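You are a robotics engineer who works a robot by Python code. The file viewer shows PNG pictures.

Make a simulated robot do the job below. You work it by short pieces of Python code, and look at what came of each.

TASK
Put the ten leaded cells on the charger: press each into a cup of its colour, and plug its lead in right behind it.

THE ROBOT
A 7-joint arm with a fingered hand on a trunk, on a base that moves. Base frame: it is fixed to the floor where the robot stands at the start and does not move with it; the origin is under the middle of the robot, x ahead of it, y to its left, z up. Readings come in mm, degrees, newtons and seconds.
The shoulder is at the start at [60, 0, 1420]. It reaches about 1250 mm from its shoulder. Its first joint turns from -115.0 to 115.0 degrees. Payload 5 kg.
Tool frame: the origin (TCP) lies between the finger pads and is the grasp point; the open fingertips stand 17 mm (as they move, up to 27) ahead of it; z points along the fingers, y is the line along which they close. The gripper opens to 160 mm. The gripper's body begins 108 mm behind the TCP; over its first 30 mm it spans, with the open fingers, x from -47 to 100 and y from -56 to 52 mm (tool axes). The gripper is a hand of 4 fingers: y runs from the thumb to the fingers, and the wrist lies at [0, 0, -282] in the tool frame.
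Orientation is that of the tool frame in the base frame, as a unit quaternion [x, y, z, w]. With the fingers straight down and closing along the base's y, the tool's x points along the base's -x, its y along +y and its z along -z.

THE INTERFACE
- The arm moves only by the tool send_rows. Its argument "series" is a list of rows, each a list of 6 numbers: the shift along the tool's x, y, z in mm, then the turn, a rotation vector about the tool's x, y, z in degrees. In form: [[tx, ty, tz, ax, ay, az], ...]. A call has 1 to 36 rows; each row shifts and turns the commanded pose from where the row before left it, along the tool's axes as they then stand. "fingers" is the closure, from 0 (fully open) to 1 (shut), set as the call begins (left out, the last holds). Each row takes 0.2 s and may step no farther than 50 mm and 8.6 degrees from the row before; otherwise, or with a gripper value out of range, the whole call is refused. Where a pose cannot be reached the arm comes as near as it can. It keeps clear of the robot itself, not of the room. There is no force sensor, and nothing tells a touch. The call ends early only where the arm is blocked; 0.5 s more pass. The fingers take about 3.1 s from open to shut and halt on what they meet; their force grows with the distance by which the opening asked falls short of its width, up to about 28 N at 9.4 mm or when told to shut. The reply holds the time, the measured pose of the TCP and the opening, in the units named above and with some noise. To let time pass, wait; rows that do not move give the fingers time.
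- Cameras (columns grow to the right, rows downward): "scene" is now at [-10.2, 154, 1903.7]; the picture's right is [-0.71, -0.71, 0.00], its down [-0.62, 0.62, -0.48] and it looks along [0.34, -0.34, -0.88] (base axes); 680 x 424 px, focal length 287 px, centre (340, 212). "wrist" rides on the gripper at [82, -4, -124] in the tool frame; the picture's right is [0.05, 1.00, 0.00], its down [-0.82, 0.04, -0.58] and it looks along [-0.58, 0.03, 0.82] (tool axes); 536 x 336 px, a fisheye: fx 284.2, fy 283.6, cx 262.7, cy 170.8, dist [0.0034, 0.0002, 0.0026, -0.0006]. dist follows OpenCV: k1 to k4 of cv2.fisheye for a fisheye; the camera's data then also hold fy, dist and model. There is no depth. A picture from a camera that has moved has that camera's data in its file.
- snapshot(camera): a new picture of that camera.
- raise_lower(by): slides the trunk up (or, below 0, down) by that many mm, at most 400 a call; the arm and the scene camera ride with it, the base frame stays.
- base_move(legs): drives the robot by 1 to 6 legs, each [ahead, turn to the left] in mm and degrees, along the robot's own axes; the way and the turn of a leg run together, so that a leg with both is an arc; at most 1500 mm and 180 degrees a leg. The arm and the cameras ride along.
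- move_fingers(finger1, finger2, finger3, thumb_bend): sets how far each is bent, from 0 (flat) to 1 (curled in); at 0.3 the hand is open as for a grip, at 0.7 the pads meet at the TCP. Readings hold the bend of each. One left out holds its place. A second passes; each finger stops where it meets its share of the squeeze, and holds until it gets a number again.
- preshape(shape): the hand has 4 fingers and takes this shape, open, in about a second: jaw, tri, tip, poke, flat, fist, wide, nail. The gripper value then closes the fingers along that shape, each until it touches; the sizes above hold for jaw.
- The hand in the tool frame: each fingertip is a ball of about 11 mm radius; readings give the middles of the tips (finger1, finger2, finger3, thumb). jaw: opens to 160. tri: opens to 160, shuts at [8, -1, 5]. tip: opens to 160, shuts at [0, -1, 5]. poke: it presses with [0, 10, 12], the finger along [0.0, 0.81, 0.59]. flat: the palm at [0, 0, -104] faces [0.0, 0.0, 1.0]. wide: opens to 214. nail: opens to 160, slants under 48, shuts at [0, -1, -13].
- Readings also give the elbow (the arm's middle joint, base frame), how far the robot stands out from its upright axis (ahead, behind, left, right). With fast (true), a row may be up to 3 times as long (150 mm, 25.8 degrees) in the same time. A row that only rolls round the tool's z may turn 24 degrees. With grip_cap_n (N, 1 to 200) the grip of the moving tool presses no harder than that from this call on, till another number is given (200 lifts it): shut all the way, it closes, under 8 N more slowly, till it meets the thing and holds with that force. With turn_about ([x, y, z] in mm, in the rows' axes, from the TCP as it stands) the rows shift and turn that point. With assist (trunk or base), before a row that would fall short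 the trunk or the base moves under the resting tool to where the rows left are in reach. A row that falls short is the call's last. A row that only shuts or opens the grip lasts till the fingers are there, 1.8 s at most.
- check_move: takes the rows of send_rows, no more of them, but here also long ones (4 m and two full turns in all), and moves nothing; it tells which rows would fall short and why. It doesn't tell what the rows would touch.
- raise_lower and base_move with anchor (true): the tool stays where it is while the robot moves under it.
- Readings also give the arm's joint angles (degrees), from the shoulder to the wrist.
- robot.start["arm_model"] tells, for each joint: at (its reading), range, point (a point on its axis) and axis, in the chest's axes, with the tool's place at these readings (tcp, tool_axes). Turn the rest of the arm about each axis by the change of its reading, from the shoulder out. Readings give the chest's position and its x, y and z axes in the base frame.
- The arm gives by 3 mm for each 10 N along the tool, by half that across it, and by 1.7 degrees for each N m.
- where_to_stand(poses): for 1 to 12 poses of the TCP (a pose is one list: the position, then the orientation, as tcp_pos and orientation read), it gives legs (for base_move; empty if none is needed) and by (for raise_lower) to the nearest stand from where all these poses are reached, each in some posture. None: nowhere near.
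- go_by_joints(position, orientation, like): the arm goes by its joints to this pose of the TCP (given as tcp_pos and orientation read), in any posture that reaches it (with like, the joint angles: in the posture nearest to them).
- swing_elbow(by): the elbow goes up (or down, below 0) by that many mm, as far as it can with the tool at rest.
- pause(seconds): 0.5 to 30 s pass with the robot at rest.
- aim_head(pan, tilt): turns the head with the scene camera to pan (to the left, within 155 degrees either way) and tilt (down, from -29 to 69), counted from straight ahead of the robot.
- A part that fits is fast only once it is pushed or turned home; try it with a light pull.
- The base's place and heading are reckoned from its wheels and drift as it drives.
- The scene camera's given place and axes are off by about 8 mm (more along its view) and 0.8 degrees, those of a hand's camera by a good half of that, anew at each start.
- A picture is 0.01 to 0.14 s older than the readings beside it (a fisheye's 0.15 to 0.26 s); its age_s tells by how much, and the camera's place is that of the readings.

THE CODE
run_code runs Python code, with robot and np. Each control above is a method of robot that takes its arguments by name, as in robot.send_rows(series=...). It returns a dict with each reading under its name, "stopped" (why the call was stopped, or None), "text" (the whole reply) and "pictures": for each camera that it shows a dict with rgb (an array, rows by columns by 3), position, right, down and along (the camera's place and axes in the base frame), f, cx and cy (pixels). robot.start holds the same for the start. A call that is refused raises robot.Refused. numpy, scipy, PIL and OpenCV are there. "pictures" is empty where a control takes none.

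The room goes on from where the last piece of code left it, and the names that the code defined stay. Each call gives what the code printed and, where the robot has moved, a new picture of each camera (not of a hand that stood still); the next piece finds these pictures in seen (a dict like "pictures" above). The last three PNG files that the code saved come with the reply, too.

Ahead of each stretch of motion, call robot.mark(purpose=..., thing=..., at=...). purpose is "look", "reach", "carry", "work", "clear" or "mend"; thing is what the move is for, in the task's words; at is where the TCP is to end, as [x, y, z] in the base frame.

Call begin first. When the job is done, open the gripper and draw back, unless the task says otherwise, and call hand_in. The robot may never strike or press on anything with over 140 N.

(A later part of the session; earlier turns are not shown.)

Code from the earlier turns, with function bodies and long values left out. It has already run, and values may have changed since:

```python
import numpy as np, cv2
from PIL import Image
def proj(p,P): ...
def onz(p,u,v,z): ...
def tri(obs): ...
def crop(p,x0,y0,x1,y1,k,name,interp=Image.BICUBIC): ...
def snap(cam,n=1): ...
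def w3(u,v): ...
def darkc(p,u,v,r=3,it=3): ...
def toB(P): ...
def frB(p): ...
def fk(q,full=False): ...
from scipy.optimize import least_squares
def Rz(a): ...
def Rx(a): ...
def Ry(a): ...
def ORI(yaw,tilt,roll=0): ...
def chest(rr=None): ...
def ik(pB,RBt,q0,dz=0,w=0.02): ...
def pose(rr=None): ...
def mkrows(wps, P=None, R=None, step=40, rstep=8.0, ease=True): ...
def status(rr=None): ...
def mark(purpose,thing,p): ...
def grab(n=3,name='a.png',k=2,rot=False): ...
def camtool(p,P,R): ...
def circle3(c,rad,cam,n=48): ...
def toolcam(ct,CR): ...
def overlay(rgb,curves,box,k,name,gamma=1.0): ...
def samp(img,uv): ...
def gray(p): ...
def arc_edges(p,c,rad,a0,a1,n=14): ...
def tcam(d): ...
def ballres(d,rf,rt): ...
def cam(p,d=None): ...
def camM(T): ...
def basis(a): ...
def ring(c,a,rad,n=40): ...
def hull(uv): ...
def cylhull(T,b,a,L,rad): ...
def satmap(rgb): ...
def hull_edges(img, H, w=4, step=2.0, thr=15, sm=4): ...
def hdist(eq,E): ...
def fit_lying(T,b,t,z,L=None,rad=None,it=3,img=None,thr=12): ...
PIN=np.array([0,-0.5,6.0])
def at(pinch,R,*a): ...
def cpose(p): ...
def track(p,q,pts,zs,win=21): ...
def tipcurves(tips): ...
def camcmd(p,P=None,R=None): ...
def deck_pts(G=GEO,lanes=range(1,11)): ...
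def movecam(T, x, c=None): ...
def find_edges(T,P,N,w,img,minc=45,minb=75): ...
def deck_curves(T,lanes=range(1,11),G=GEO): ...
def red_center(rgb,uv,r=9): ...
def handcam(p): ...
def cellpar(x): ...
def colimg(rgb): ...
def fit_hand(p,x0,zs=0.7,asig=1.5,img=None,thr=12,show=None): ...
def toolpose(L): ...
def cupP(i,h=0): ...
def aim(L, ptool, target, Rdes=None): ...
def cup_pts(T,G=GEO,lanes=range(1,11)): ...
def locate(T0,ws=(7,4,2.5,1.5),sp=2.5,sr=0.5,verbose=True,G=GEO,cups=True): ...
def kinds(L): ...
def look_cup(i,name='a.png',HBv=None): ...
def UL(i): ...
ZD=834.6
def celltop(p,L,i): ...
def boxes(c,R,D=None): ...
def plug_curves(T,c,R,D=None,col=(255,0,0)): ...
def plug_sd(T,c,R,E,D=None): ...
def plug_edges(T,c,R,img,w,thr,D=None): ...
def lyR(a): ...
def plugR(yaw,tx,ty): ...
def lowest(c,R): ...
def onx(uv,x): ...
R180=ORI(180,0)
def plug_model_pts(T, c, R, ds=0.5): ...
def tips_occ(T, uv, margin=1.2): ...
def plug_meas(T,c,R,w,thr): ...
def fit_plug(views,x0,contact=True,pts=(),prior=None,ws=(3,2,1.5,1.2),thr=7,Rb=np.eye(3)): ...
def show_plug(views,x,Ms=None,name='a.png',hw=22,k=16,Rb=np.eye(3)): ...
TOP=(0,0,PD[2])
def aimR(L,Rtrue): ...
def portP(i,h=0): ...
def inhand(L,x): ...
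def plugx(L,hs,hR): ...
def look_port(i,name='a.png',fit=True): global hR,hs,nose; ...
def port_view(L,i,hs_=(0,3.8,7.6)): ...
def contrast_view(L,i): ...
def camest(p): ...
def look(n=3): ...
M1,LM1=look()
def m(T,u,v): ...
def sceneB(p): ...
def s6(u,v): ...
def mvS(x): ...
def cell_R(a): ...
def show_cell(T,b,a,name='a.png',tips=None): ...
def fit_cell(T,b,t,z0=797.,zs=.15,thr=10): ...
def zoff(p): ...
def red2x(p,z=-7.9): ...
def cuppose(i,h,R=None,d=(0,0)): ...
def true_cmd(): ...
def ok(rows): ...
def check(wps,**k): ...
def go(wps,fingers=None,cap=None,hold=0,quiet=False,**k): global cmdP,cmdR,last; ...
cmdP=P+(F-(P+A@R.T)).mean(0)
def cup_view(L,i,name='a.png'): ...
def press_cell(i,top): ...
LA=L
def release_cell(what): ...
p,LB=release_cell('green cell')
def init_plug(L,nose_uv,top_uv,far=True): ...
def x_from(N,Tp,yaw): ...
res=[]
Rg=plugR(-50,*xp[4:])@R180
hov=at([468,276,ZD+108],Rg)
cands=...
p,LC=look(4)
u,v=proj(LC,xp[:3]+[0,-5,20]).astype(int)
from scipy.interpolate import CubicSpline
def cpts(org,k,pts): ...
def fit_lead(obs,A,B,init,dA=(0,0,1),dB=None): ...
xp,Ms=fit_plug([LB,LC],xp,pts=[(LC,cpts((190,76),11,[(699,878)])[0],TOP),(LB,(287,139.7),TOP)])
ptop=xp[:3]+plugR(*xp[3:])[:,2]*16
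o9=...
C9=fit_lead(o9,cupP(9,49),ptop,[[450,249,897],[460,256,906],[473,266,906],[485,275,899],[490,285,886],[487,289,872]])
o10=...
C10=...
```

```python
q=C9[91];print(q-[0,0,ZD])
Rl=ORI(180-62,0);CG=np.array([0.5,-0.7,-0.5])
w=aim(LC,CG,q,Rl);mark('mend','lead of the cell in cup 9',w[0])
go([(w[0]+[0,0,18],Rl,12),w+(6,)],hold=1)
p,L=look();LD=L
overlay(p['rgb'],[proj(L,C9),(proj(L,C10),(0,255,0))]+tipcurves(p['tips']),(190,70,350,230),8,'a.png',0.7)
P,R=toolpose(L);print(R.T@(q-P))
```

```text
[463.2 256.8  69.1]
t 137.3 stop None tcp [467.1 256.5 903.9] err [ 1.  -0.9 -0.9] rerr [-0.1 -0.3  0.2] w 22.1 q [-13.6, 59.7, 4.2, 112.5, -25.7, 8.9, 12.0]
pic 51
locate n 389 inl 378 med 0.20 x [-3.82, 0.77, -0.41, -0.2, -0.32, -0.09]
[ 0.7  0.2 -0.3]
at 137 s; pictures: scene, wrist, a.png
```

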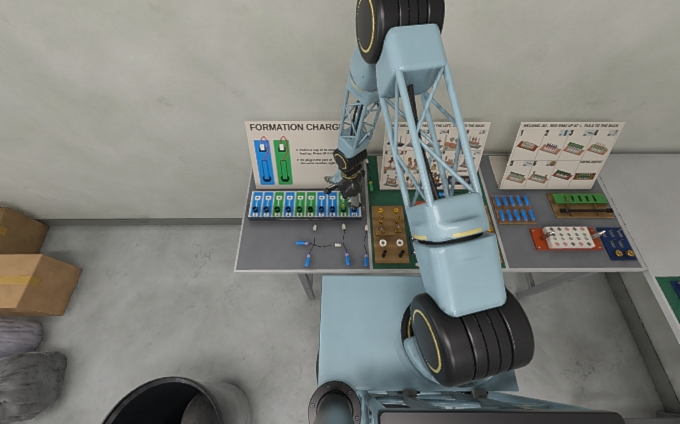

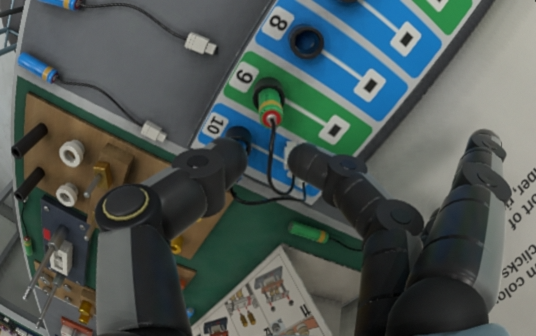

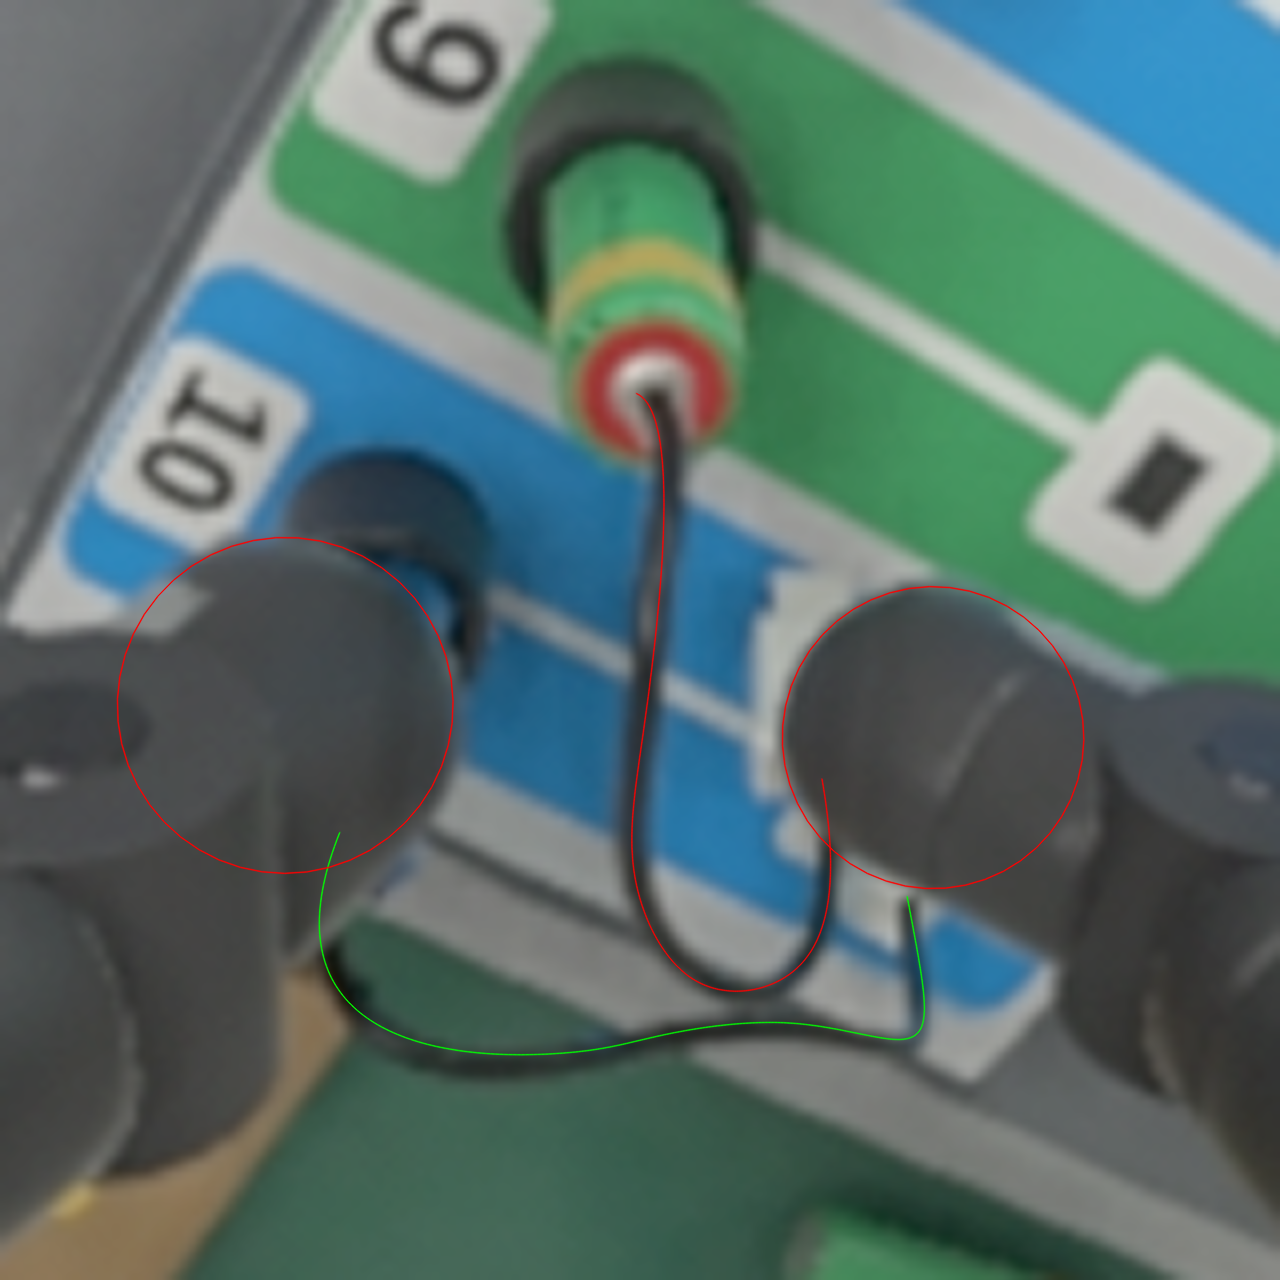

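```python
print(PIN)
p,L=look(4);print(toolpose(L),p['tips'])
Image.fromarray(p['rgb']).resize((1072,672),Image.BICUBIC).save('a.png')
overlay(p['rgb'],[(proj(L,C9),(0,255,0)),(proj(L,C10),(255,0,0))]+plug_curves(L,xp[:3],plugR(*xp[3:])),(170,70,370,250),5,'b.png',0.7)
ps=snap('scene',3);Image.fromarray(ps['rgb']).resize((1360,848),Image.BICUBIC).save('c.png')
np.set_printoptions(precision=1,suppress=True)
print((C9[::20]-[0,0,ZD]));print(C10[::20]-[0,0,ZD])
```

```text
[ 0.  -0.5  6. ]
pic 52
locate n 388 inl 377 med 0.20 x [-3.87, 0.74, -0.39, -0.18, -0.35, -0.1]
(array([463.8, 256.9, 903.5]), array([[-0.9, -0.5,  0. ],
       [-0.5,  0.9, -0. ],
       [-0. , -0. , -1. ]])) [[29.7, 124.7, -14.2], [-0.7, 21.6, 5.8], [-30.6, 122.3, -13.0], [0.1, -24.8, 4.6]]
[[448.  247.3  49. ]
 [446.3 247.9  57.4]
 [448.5 249.6  63.6]
 [453.3 252.1  67.5]
 [459.5 255.1  69.2]
 [466.1 258.2  68.6]
 [472.2 261.7  66.7]
 [477.5 266.1  64.9]
 [481.7 271.3  63.1]
 [484.4 276.8  60. ]
 [485.8 282.2  55.4]
 [486.4 286.7  49.7]
 [486.6 289.9  43.3]
 [486.1 291.5  36.5]
 [484.9 291.4  29.6]]
[[494.  247.3  49. ]
 [496.9 248.4  60.4]
 [495.9 252.6  67.2]
 [492.9 258.4  70.1]
 [490.  264.4  70. ]
 [489.  269.2  67.5]
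 [489.  273.2  63.9]
 [488.3 277.6  60.8]
 [487.  282.8  58.1]
 [486.9 289.2  54.8]
 [488.5 296.   50.4]
 [490.6 302.   45.3]
 [492.6 306.2  39.5]
 [494.1 308.6  32.7]
 [494.6 309.4  24.8]]
at 137 s; pictures: a.png, b.png, c.png
```

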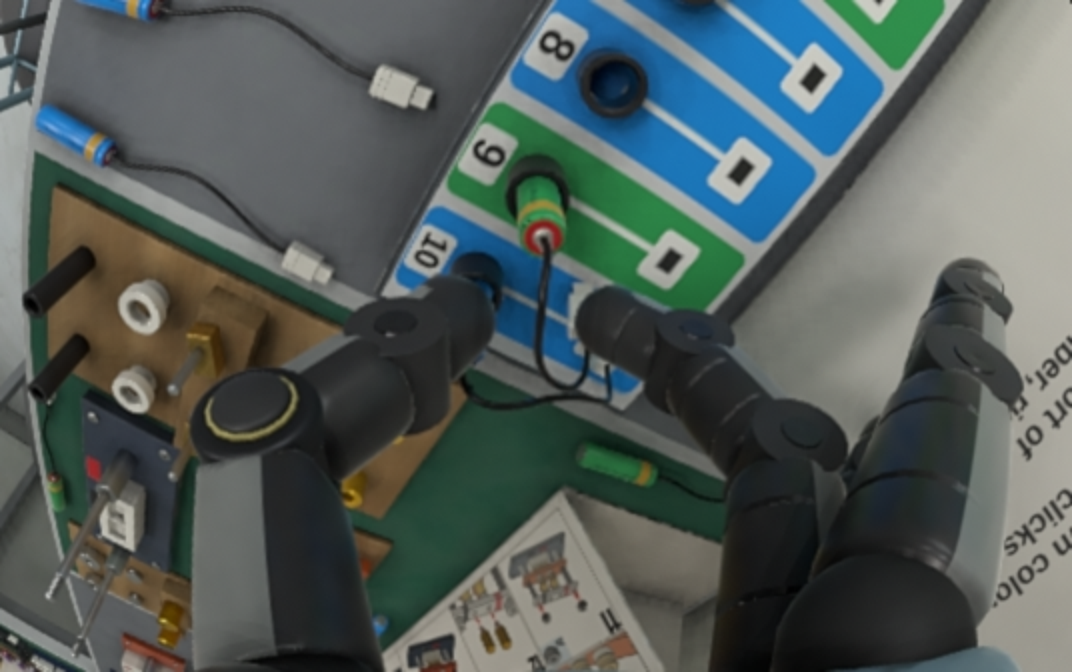

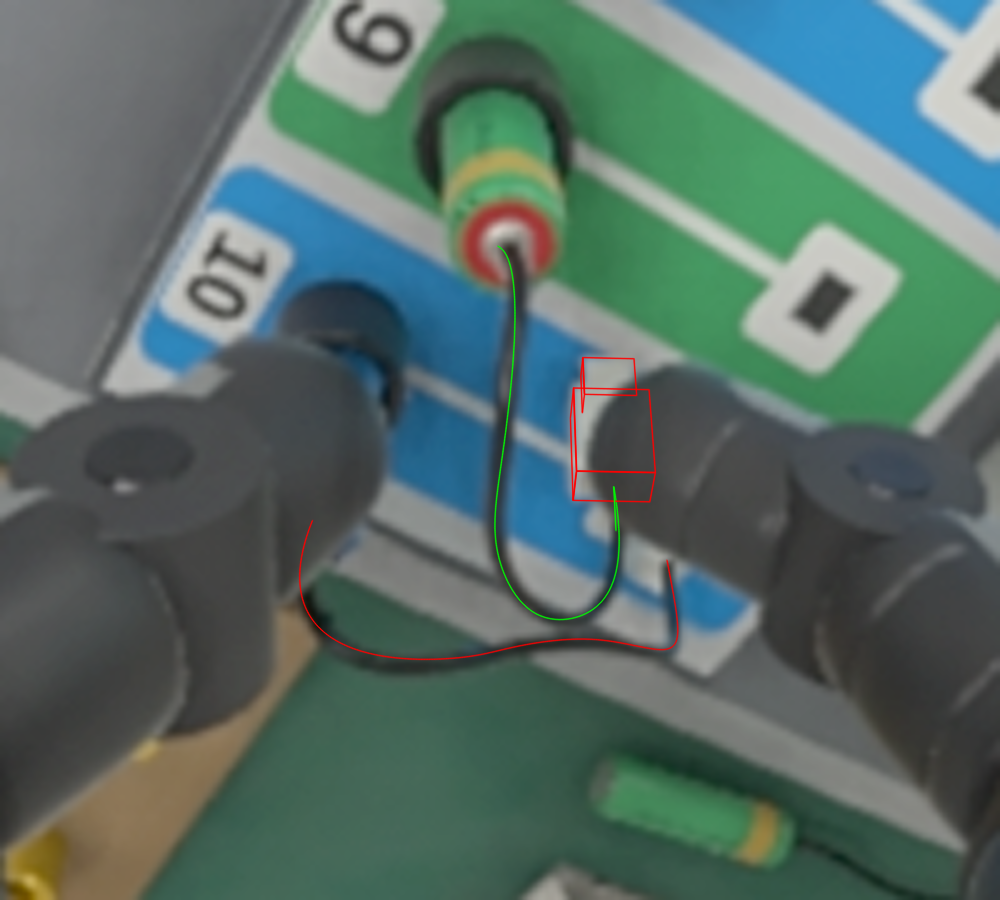

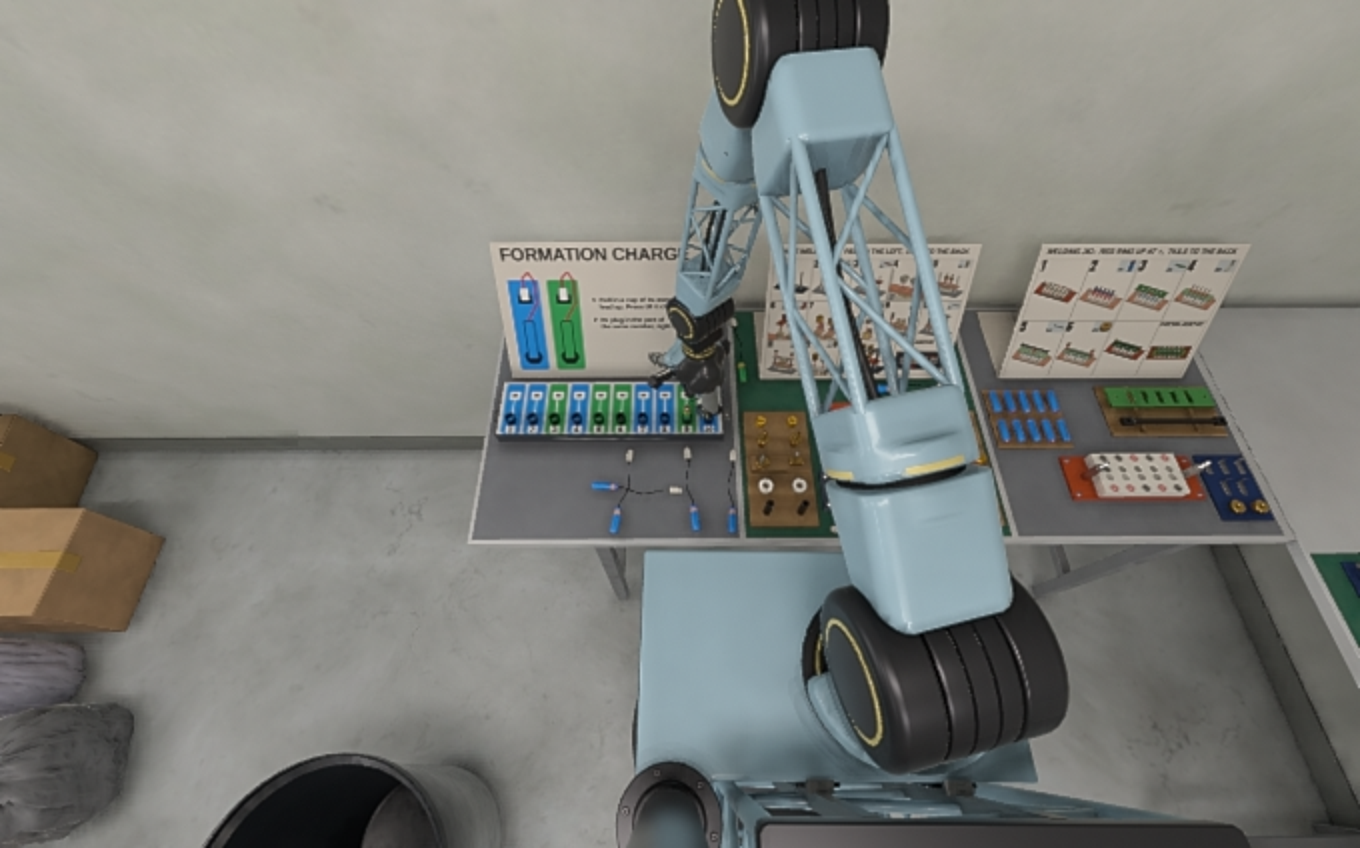

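```python
np.set_printoptions(precision=1,suppress=True)
off9=cmdP-toolpose(L)[0];print(off9)
def cage(az,rad,h,yaw=None):
    yaw=az+86 if yaw is None else yaw
    return cupP(9,h)+rad*np.array([np.cos(np.radians(az)),np.sin(np.radians(az)),0])+off9,ORI(yaw,0)
w=[cage(40,22,76)+(5,),cage(60,27,79)+(6,),cage(80,29,79)+(6,)]
check(w)
mark('mend','lead of the green cell in cup 9',w[-1][0])
go([],fingers=1.0,cap=2,hold=7)
p,L=look();print(p['tips'])
a=overlay(p['rgb'],[],(190,90,350,240),5,None,0.7)
Image.fromarray(a).save('a.png')
```

```text
[2.3 0.6 1.3]
7 every row is in reach
t 139.8 stop None tcp [467.3 256.5 904. ] err [ 1.2 -1.  -0.8] rerr [-0.1 -0.3  0.2] w 0.0 q [-13.6, 59.7, 4.2, 112.5, -25.7, 8.9, 12.0]
pic 53
locate n 386 inl 375 med 0.20 x [-4.02, 1.09, -1.07, -0.19, -0.36, -0.11]
[[29.9, 118.0, -8.4], [0.6, 7.1, 5.8], [-29.2, 116.9, -9.8], [1.1, -11.2, 4.0]]
at 140 s; pictures: scene, wrist, a.png
```

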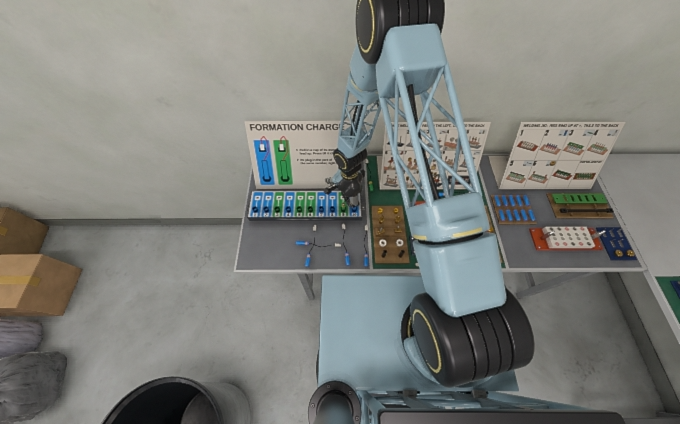

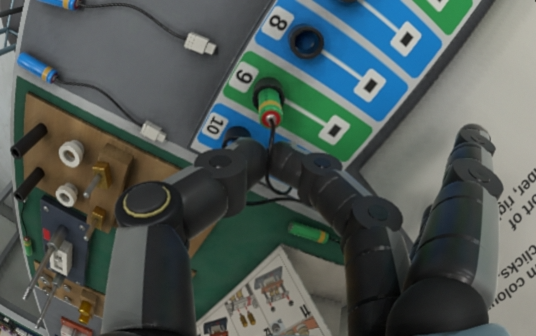

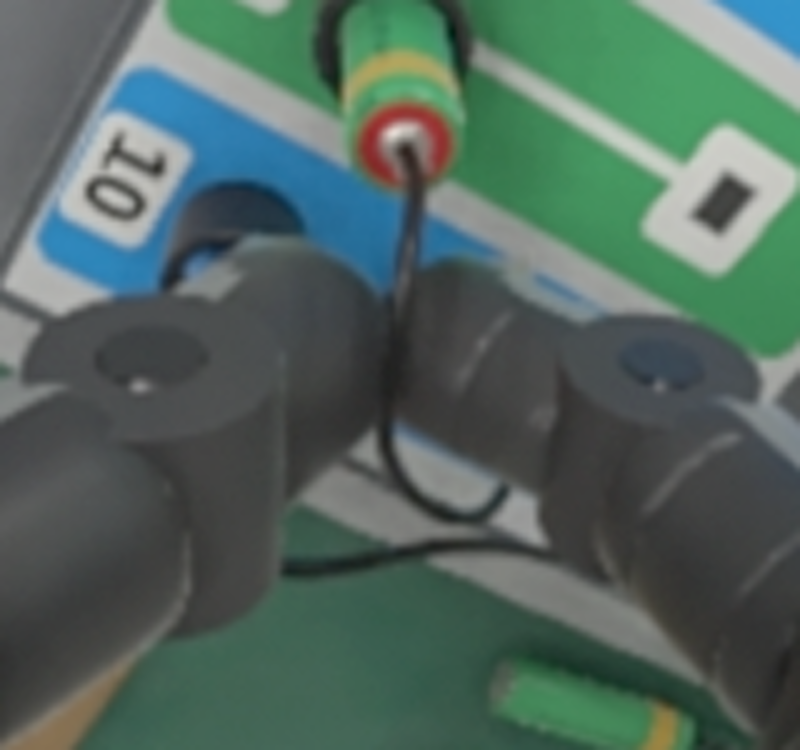

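```python
w=[cage(42,19,75)+(4,),cage(60,21,76)+(5,),cage(80,22,76)+(5,)]
mark('mend','lead of the green cell in cup 9',w[-1][0])
go(w,hold=2,rstep=6)
p,L=look();print(p['tips'],toolpose(L)[0]-cupP(9))
a=overlay(p['rgb'],[],(190,90,350,240),6,'a.png',0.7)
ps=snap('scene',3);crop(ps,320,170,380,225,14,'b.png')
```

```text
t 142.1 stop None tcp [454.1 266.7 911.1] err [ 0.  -2.8 -0.8] rerr [-0.1 -0.2 -0.1] w 0.0 q [-8.5, 60.0, 11.2, 111.1, -46.6, 13.6, -17.2]
pic 54
locate n 757 inl 733 med 0.20 x [-3.12, 0.12, -0.33, 0.04, 0.02, -0.25]
[[29.9, 118.0, -8.4], [-0.5, 6.3, 6.8], [-30.2, 115.9, -8.2], [0.5, -11.8, 3.9]] [ 4.1 19.4 74.9]
at 143 s; pictures: scene, wrist, a.png, b.png
```

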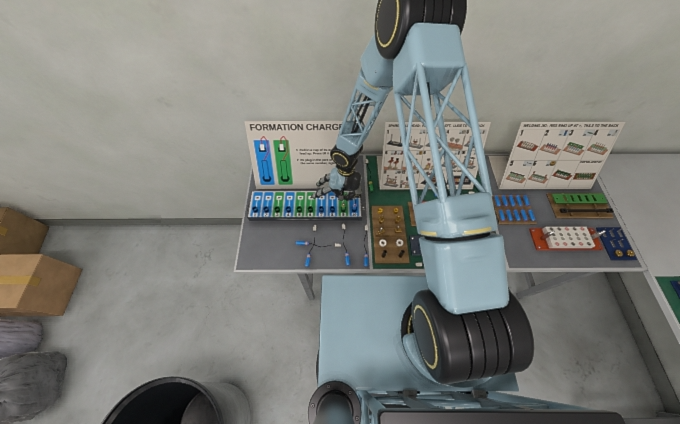

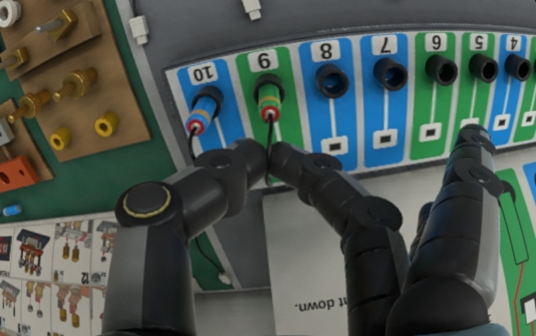

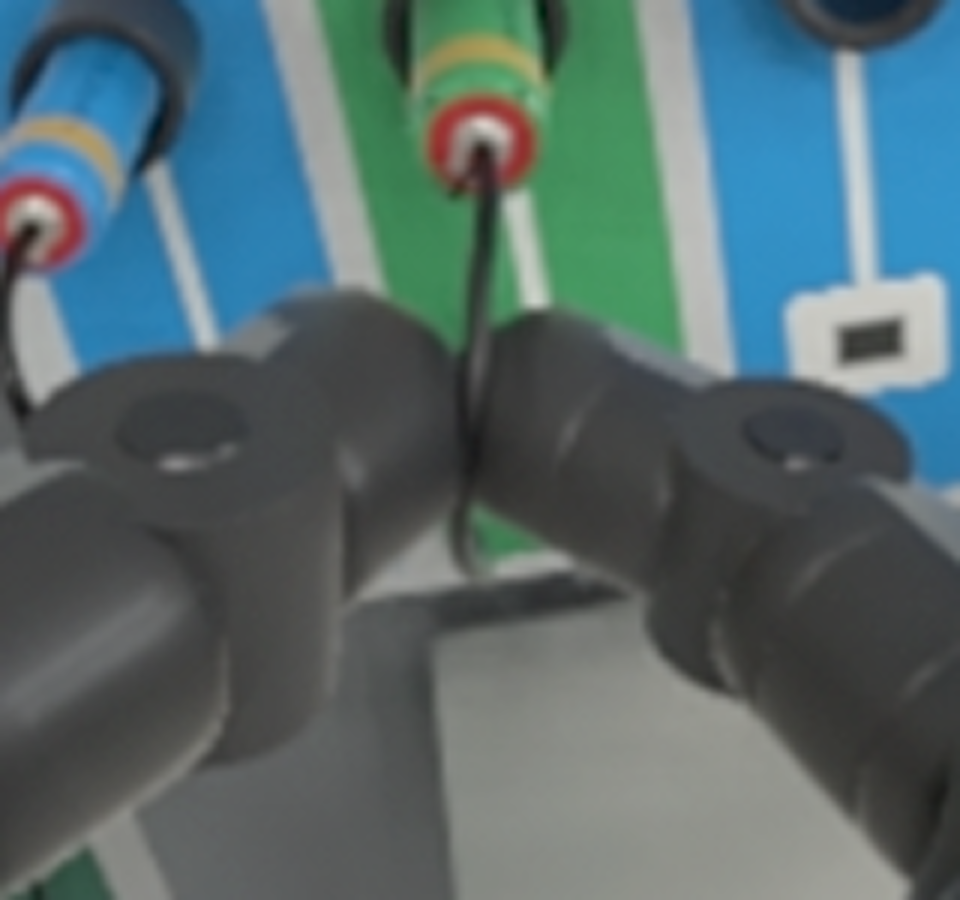

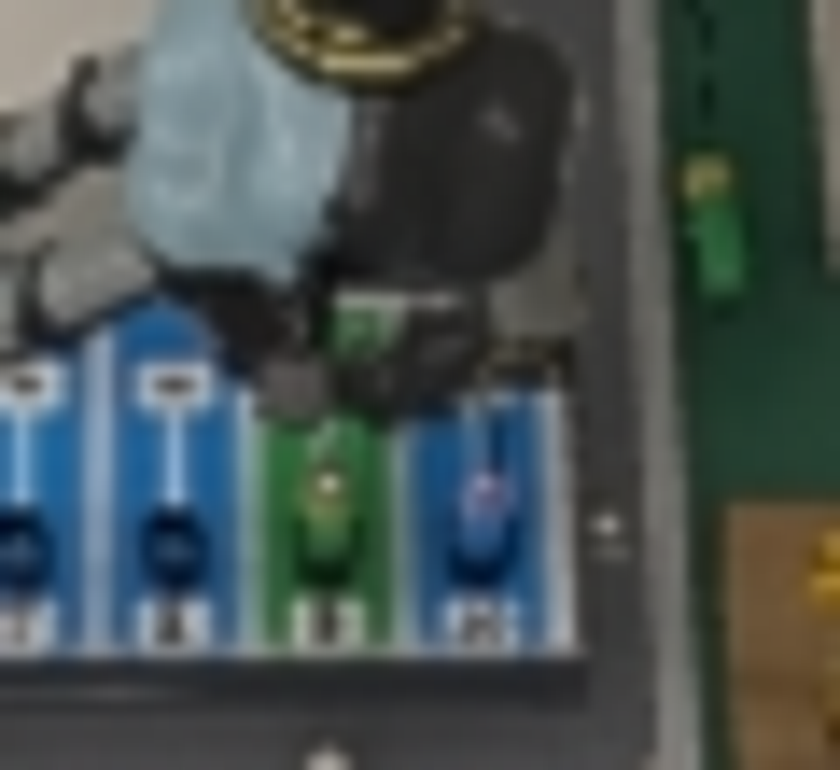

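```python
w=[cage(86,21,69,168)+(3,)]
mark('mend','lead of the green cell in cup 9',w[-1][0])
go(w,hold=1,quiet=True)
go([],fingers=0.84,cap=200,hold=4)
p,L=look(4);print(p['tips'],toolpose(L)[0]-cupP(9))
a=overlay(p['rgb'],[],(220,100,320,200),10,'a.png',0.7);LE=L
```

```text
t 145.6 stop None tcp [451.9 267.5 903.8] err [ 0.2 -1.3 -1.1] rerr [-0.1 -0.2  0.2] w 24.0 q [-8.6, 60.8, 11.2, 110.5, -47.5, 13.6, -18.3]
pic 55
locate n 768 inl 742 med 0.20 x [-2.57, -0.97, -1.2, 0.01, 0.03, -0.04]
[[29.8, 123.8, -13.8], [1.0, 21.8, 6.7], [-29.0, 124.9, -14.7], [-0.1, -25.3, 4.2]] [ 2.2 19.9 68. ]
at 146 s; pictures: scene, wrist, a.png
```

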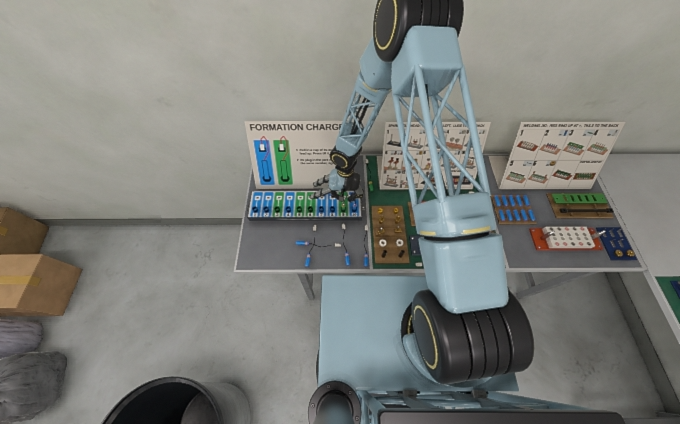

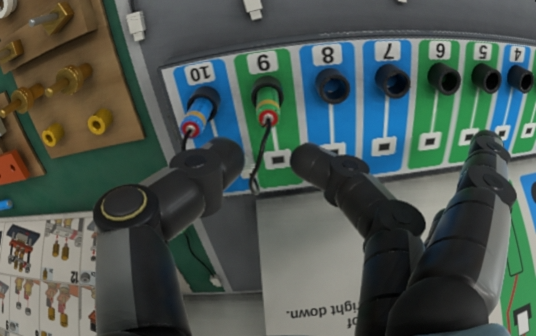

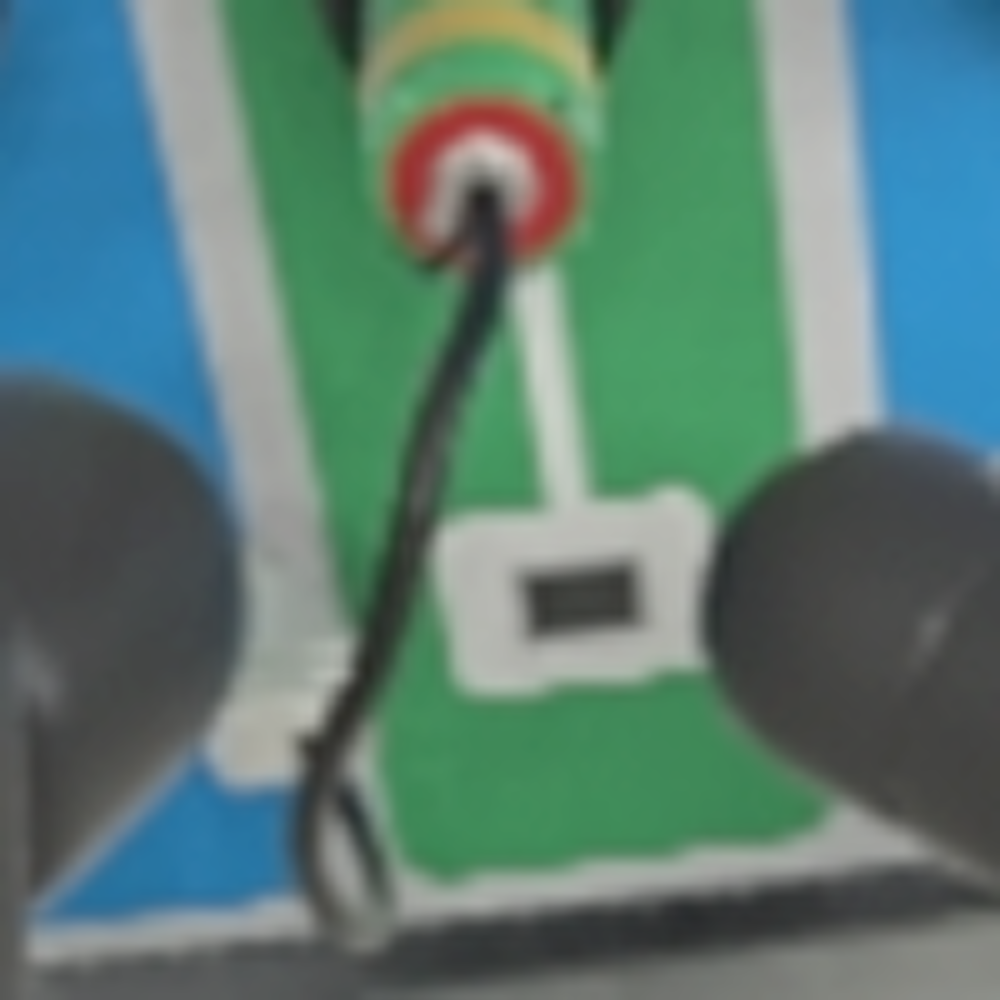

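```python
p,L=look(10);LE=L
g=np.clip((p['rgb'].astype(float)-120)*3.0,0,255).astype(np.uint8)
box=(232,144,272,198)
Image.fromarray(np.hstack([overlay(p['rgb'],[],box,18,None,1),overlay(g,[],box,18,None,1)])).save('a.png')
ps=snap('scene',6);crop(ps,335,185,370,220,24,'b.png')
for uv in [(249.5,156),(249,160),(250,174)]:
    print(uv,[onz(L,*uv,ZD+h)-portP(9) for h in(0,8,24)])
```

```text
pic 56
locate n 772 inl 747 med 0.20 x [-2.57, -0.99, -1.18, 0.01, 0.03, -0.05]
(249.5, 156) [array([22.5, -6.7,  0. ]), array([ 21.2, -11.6,   8. ]), array([ 18.7, -21.4,  24. ])]
(249, 160) [array([23.6, -2.8,  0. ]), array([22.3, -7.9,  8. ]), array([ 19.7, -18.1,  24. ])]
(250, 174) [array([25.4, 11.5,  0. ]), array([24. ,  5.8,  8. ]), array([21.3, -5.5, 24. ])]
at 146 s; pictures: a.png, b.png
```

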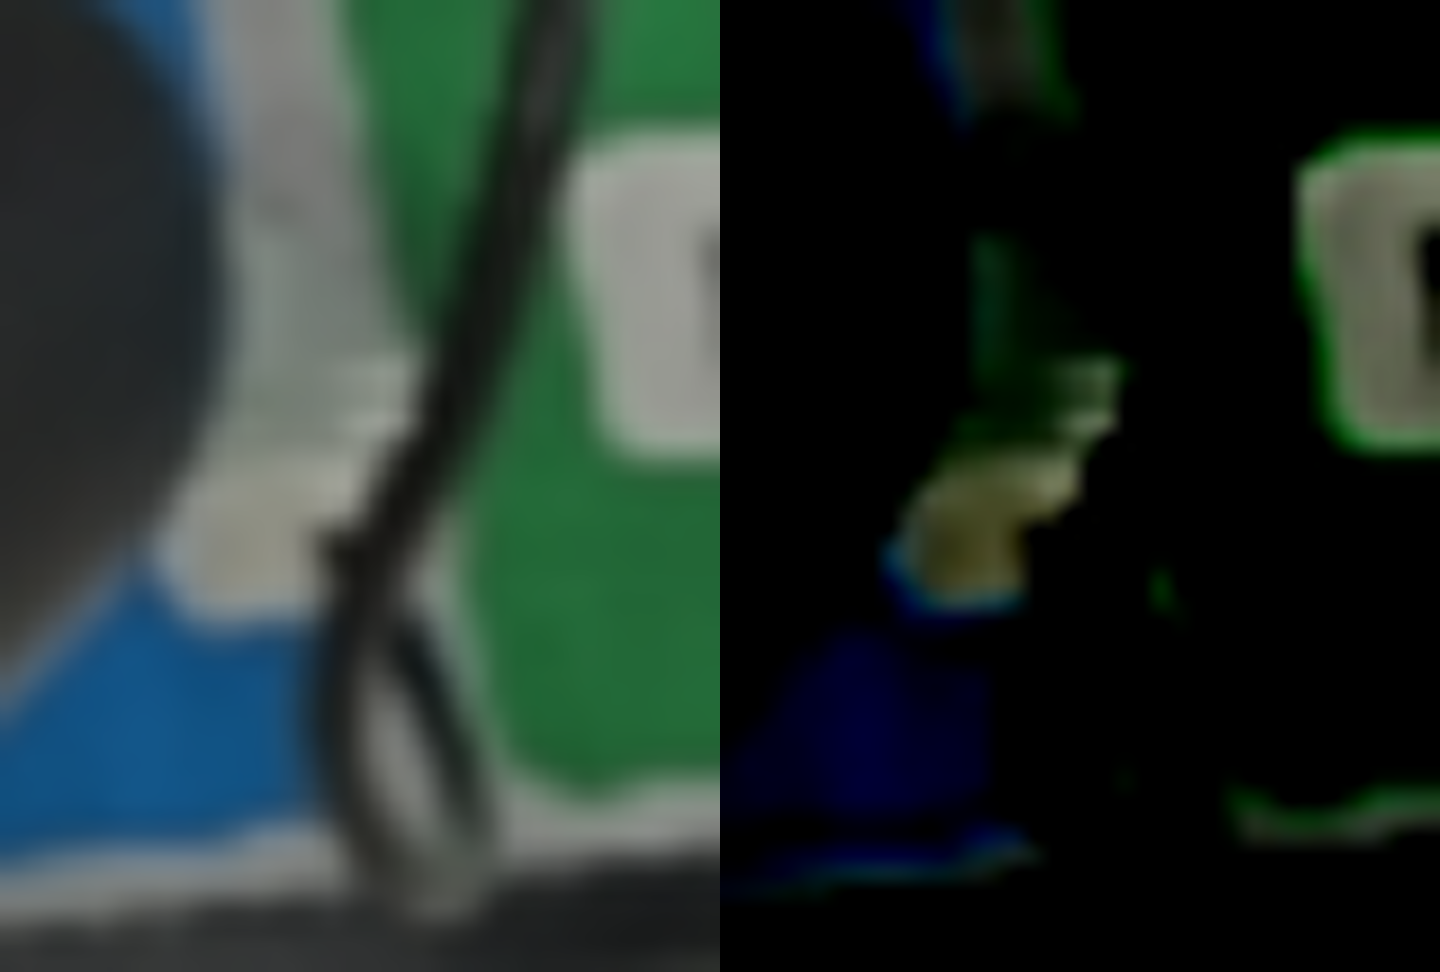

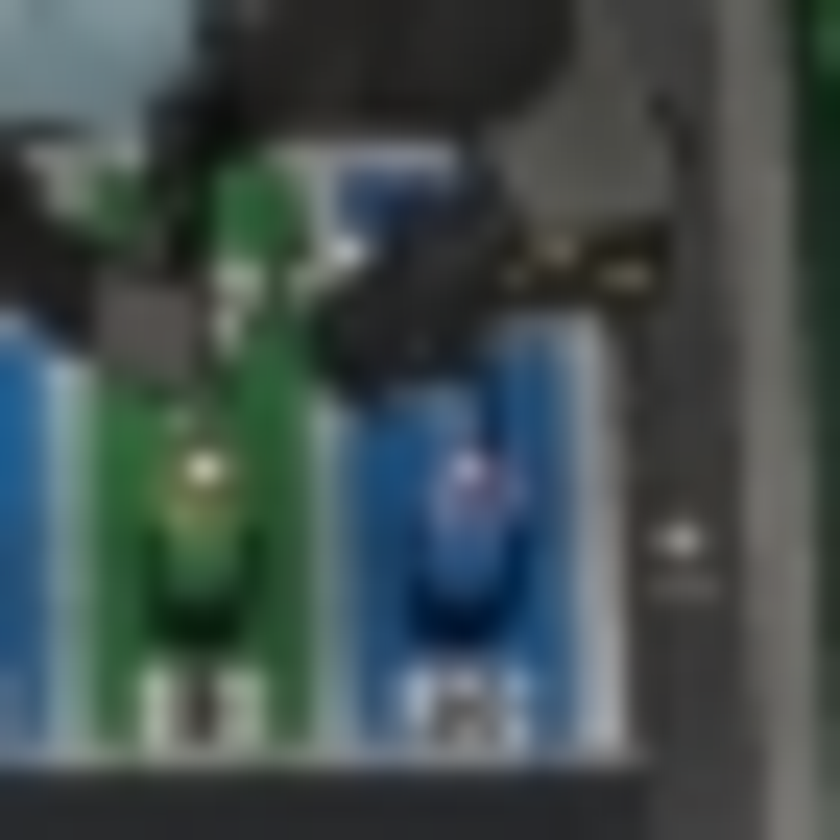

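```python
N,sol=init_plug(L,(248.8,155.5),(251,174))
x0=x_from(N,sol[0] if sol[0][2]>sol[1][2] and 0 else sol[1],-12) 
for q in sol:
    x0=x_from(N,q,-12);print(x0-np.r_[portP(9),0,0,0])
P_=np.array([(268.8,121),(268,128),(264,139),(261.5,149),(258,163),(253,172),(250.8,181),(251.5,189),(254,193.5),(257.5,193),(258.3,189),(256.3,183),(254,178.5)])
xq,Ms=fit_plug([L],x_from(N,max(sol,key=lambda q:q[2]) if min(q[2] for q in sol)<ZD+10 else sol[1],-12),True,pts=[(L,np.array([251,174.]),TOP)],prior=(np.r_[470,302,842,-12,0,0],np.array([5,5,3,8,12,12])))
show_plug([L],xq,Ms,'a.png',k=12)
Tp=xq[:3]+plugR(*xq[3:])[:,2]*16
C9=fit_lead([(L,P_)],cupP(9,49),Tp,[cupP(9,63)+[1,4,0],cupP(9,68)+[7,20,0],cupP(9,63)+[15,38,0],cupP(9,54)+[17,52,0],cupP(9,39)+[18,58,0]])
print(C9[::20]-portP(9))
```

```text
nose [22.7 -8.1  1.5] tops [array([20.4, -6. , 24.9]), array([25.2, 14.6, -4.2])]
[ 22.   -7.5   9.  -12.   -5.2  -5.7]
[  23.5   -0.8   -0.3  -12.  -103.4   11.3]
plug [471.5, 303.7, 842.9, -15.6, 3.8, -8.6] n [42] med 0.16
len 107 res [0.23, 0.75]
[[  0.  -61.3  49. ]
 [ -0.6 -61.8  56.7]
 [  0.6 -59.4  62.7]
 [  3.1 -54.9  67. ]
 [  6.3 -49.   69.4]
 [  9.6 -42.5  70. ]
 [ 12.5 -36.1  69. ]
 [ 14.7 -29.8  66.7]
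 [ 15.7 -23.3  63.8]
 [ 15.7 -17.   60.4]
 [ 15.3 -11.5  56.1]
 [ 14.8  -7.3  50.4]
 [ 14.8  -4.6  43.8]
 [ 15.6  -3.4  36.8]
 [ 17.7  -3.9  30. ]]
at 146 s; pictures: a.png
```

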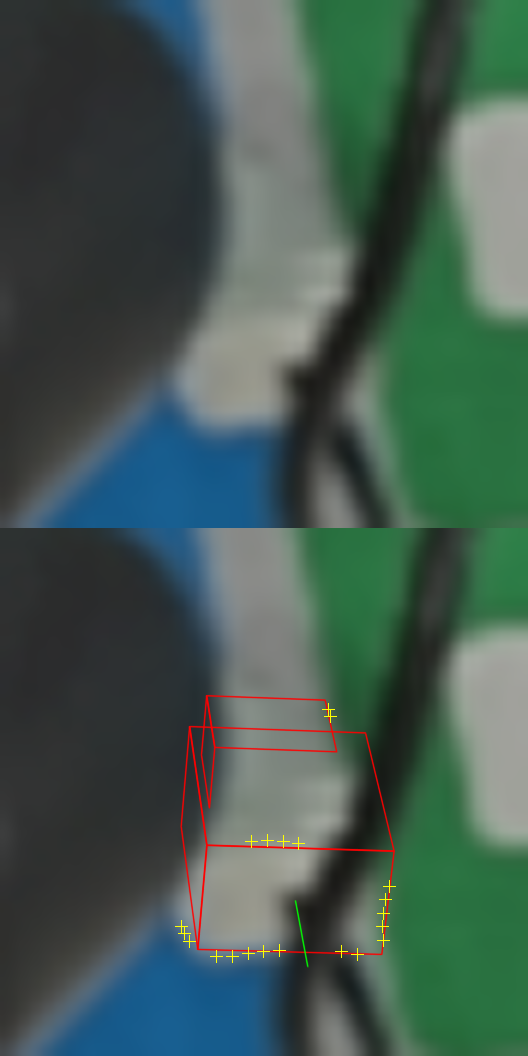

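```python
off9=cmdP-toolpose(L)[0];print(off9)
Rl=ORI(170,0)
w=[(portP(9,67)+[11,-20,0]+off9,Rl,8),(portP(9,58)+[12.5,-5,0]+off9,Rl,7),(portP(9,45)+[13.5,-4,0]+off9,Rl,5)]
mark('reach','plug of the green cell in cup 9',w[-1][0]+[0,0,-7])
go(w,fingers=0.88,hold=1)
p,L=look(6);print(p['tips'],toolpose(L)[0]-portP(9));LF=L
overlay(p['rgb'],[],(225,110,315,200),11,'a.png',0.7)
show_plug([L],xq,None,'b.png',k=10);
```

```text
[1.5 1.6 2.4]
t 147.8 stop None tcp [461.8 304.1 879.8] err [-1.2 -2.1 -2.2] rerr [-0.1 -0.4 -0. ] w 19.9 q [-5.0, 64.9, 13.7, 104.3, -47.9, 17.2, -23.5]
pic 57
locate n 711 inl 672 med 0.20 x [-2.69, -0.39, 1.48, -0.15, -0.1, -0.21]
[[30.4, 122.4, -12.3], [0.5, 19.5, 5.8], [-29.0, 124.9, -14.7], [0.2, -22.1, 5.0]] [13.1 -5.2 46.7]
at 148 s; pictures: scene, wrist, a.png, b.png
```

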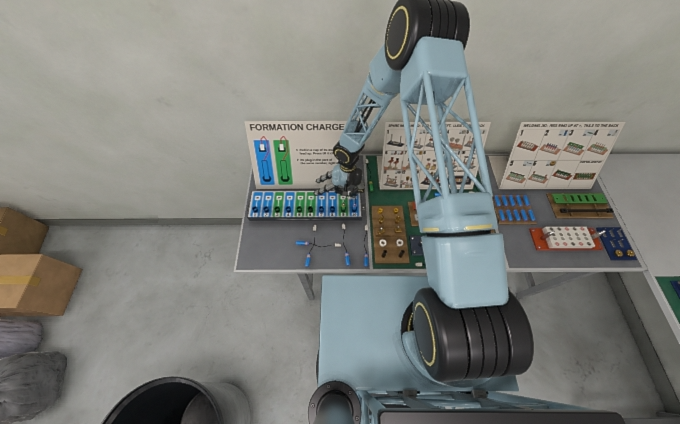

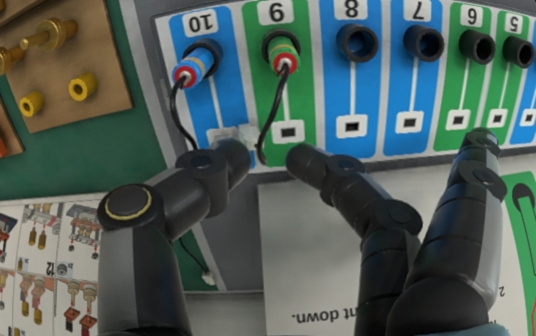

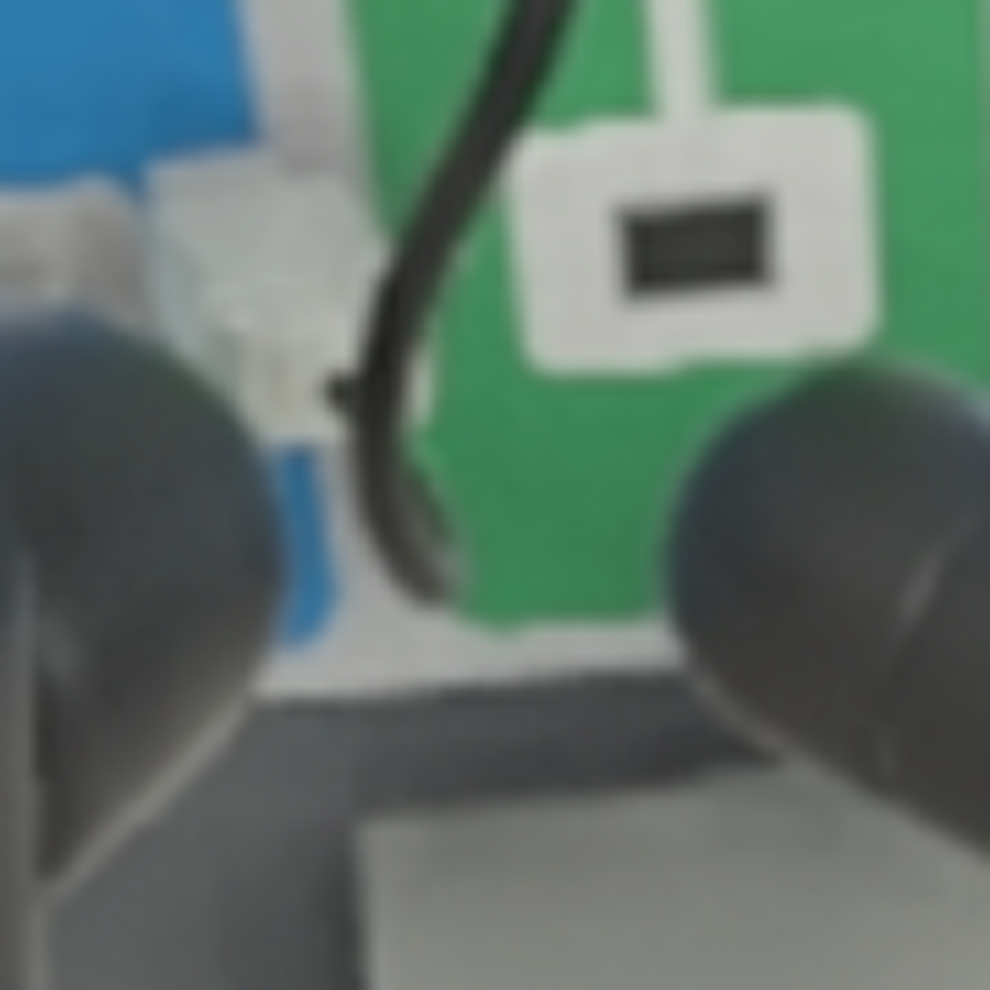

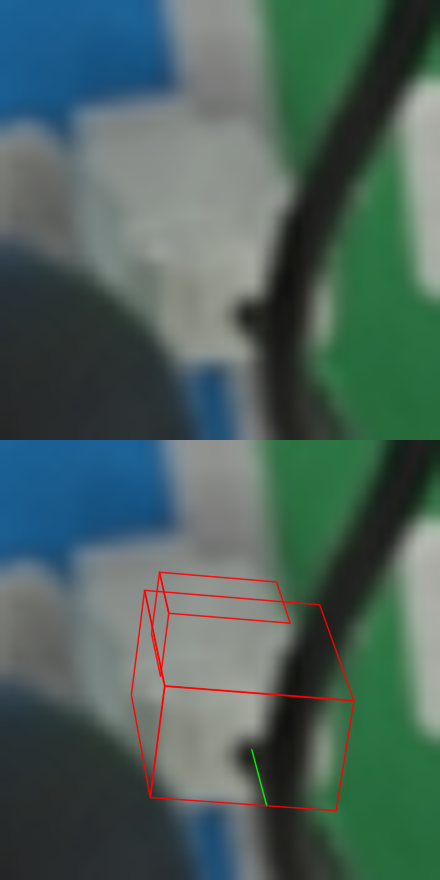

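```python
X,e=tri([(LE,251,174),(LF,*cpts((225,110),11,[(350,395)])[0])]);print(X-portP(9),e)
N,sol=init_plug(LF,cpts((225,110),11,[(215,172)])[0],cpts((225,110),11,[(350,395)])[0])
x0=x_from(N,X,-5);print(x0)
xq,Ms=fit_plug([LE,LF],x0,True,pts=[(LE,np.array([251,174.]),TOP),(LF,cpts((225,110),11,[(350,395)])[0],TOP)],prior=(x0,np.array([2,2,2,12,8,8])))
show_plug([LE,LF],xq,Ms,'a.png',k=12);print(xq[:3]-portP(9),xq[:3]+plugR(*xq[3:])[:,2]*16-portP(9))
P2=cpts((225,110),11,[(545,10),(500,100),(450,190),(405,280),(383,370),(378,450),(392,530),(425,585),(448,575),(435,525),(412,475)])
Tp=xq[:3]+plugR(*xq[3:])[:,2]*16
C9=fit_lead([(LE,P_),(LF,P2)],cupP(9,49),Tp,C9[50:251:50])
print(C9[180::10]-portP(9))
```

```text
[21.  -3.8 21.7] [0.1, 0.1]
nose [29.3 -9.3  1.5] tops [array([20.9, -4.6, 23. ]), array([23.9, 12.3, -6.5])]
[474.5 301.2 842.9  -5.  -14.6 -22. ]
plug [475.1, 301.1, 843.4, -8.4, -8.1, -22.2] n [38, 109] med 0.30
[27.1 -7.5  8.8] [21.1 -5.3 23.4]
len 106 res [0.42, 0.72]
[[ 15.8 -17.2  60. ]
 [ 15.5 -14.2  58.1]
 [ 15.2 -11.5  55.9]
 [ 14.9  -9.2  53.2]
 [ 14.8  -7.2  50.1]
 [ 14.8  -5.7  46.8]
 [ 15.   -4.5  43.3]
 [ 15.4  -3.7  39.7]
 [ 16.   -3.3  36. ]
 [ 16.8  -3.2  32.5]
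 [ 18.   -3.6  29.1]
 [ 19.5  -4.3  25.9]]
at 148 s; pictures: a.png
```

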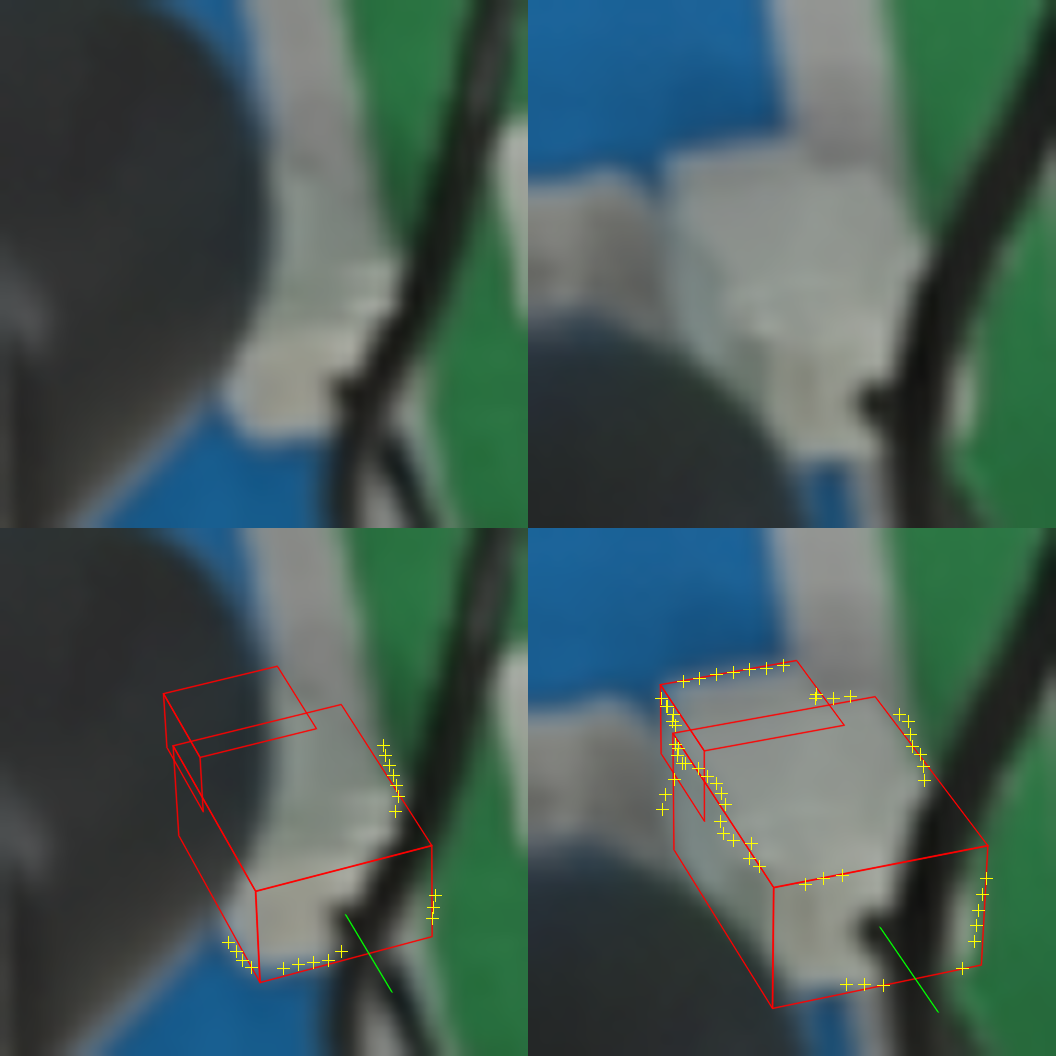

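```python
w=aim(LF,np.array([0,-2,5.]),portP(9,36)+[16,-3.3,0])
mark('reach','plug of the green cell in cup 9',w[0])
go([w+(4,)],fingers=0.93,quiet=True)
go([],fingers=1.0,cap=4,hold=5)
w2=aim(LF,np.array([0,-2,5.]),portP(9,41)+[0,0,0],Rl) if 0 else None
pA=cmdP+[0,0,4.5];pB=cmdP+[-16,3.3,4.5]
mark('carry','plug of the green cell in cup 9',pB)
go([(pA+[-2,0,0],Rl,3),(pB,ORI(178,0),4)],hold=2)
p,L=look(6);print(p['tips'],toolpose(L)[0]-portP(9));LG=L
overlay(p['rgb'],[],(225,100,315,190),11,'a.png',0.7);
```

```text
t 150.7 stop None tcp [462.8 307.6 876.7] err [-1.2 -0.9  0.5] rerr [-0.1 -0.4 -0. ] w 0.0 q [-4.9, 65.5, 13.7, 103.6, -47.9, 17.2, -23.8]
t 153.0 stop None tcp [448.7 310.6 878. ] err [ 0.7 -1.3 -2.7] rerr [ 0.  -0.3  0.4] w 0.0 q [-4.5, 65.8, 15.9, 102.8, -50.4, 19.0, -29.4]
pic 58
locate n 703 inl 645 med 0.20 x [-3.43, -1.15, -0.59, -0.03, 0.05, 0.09]
[[28.7, 105.1, -0.1], [0.3, 9.5, 7.8], [-29.9, 105.7, -0.9], [-0.3, -10.4, 5.2]] [-2.2  0.7 42.8]
at 153 s; pictures: scene, wrist, a.png
```

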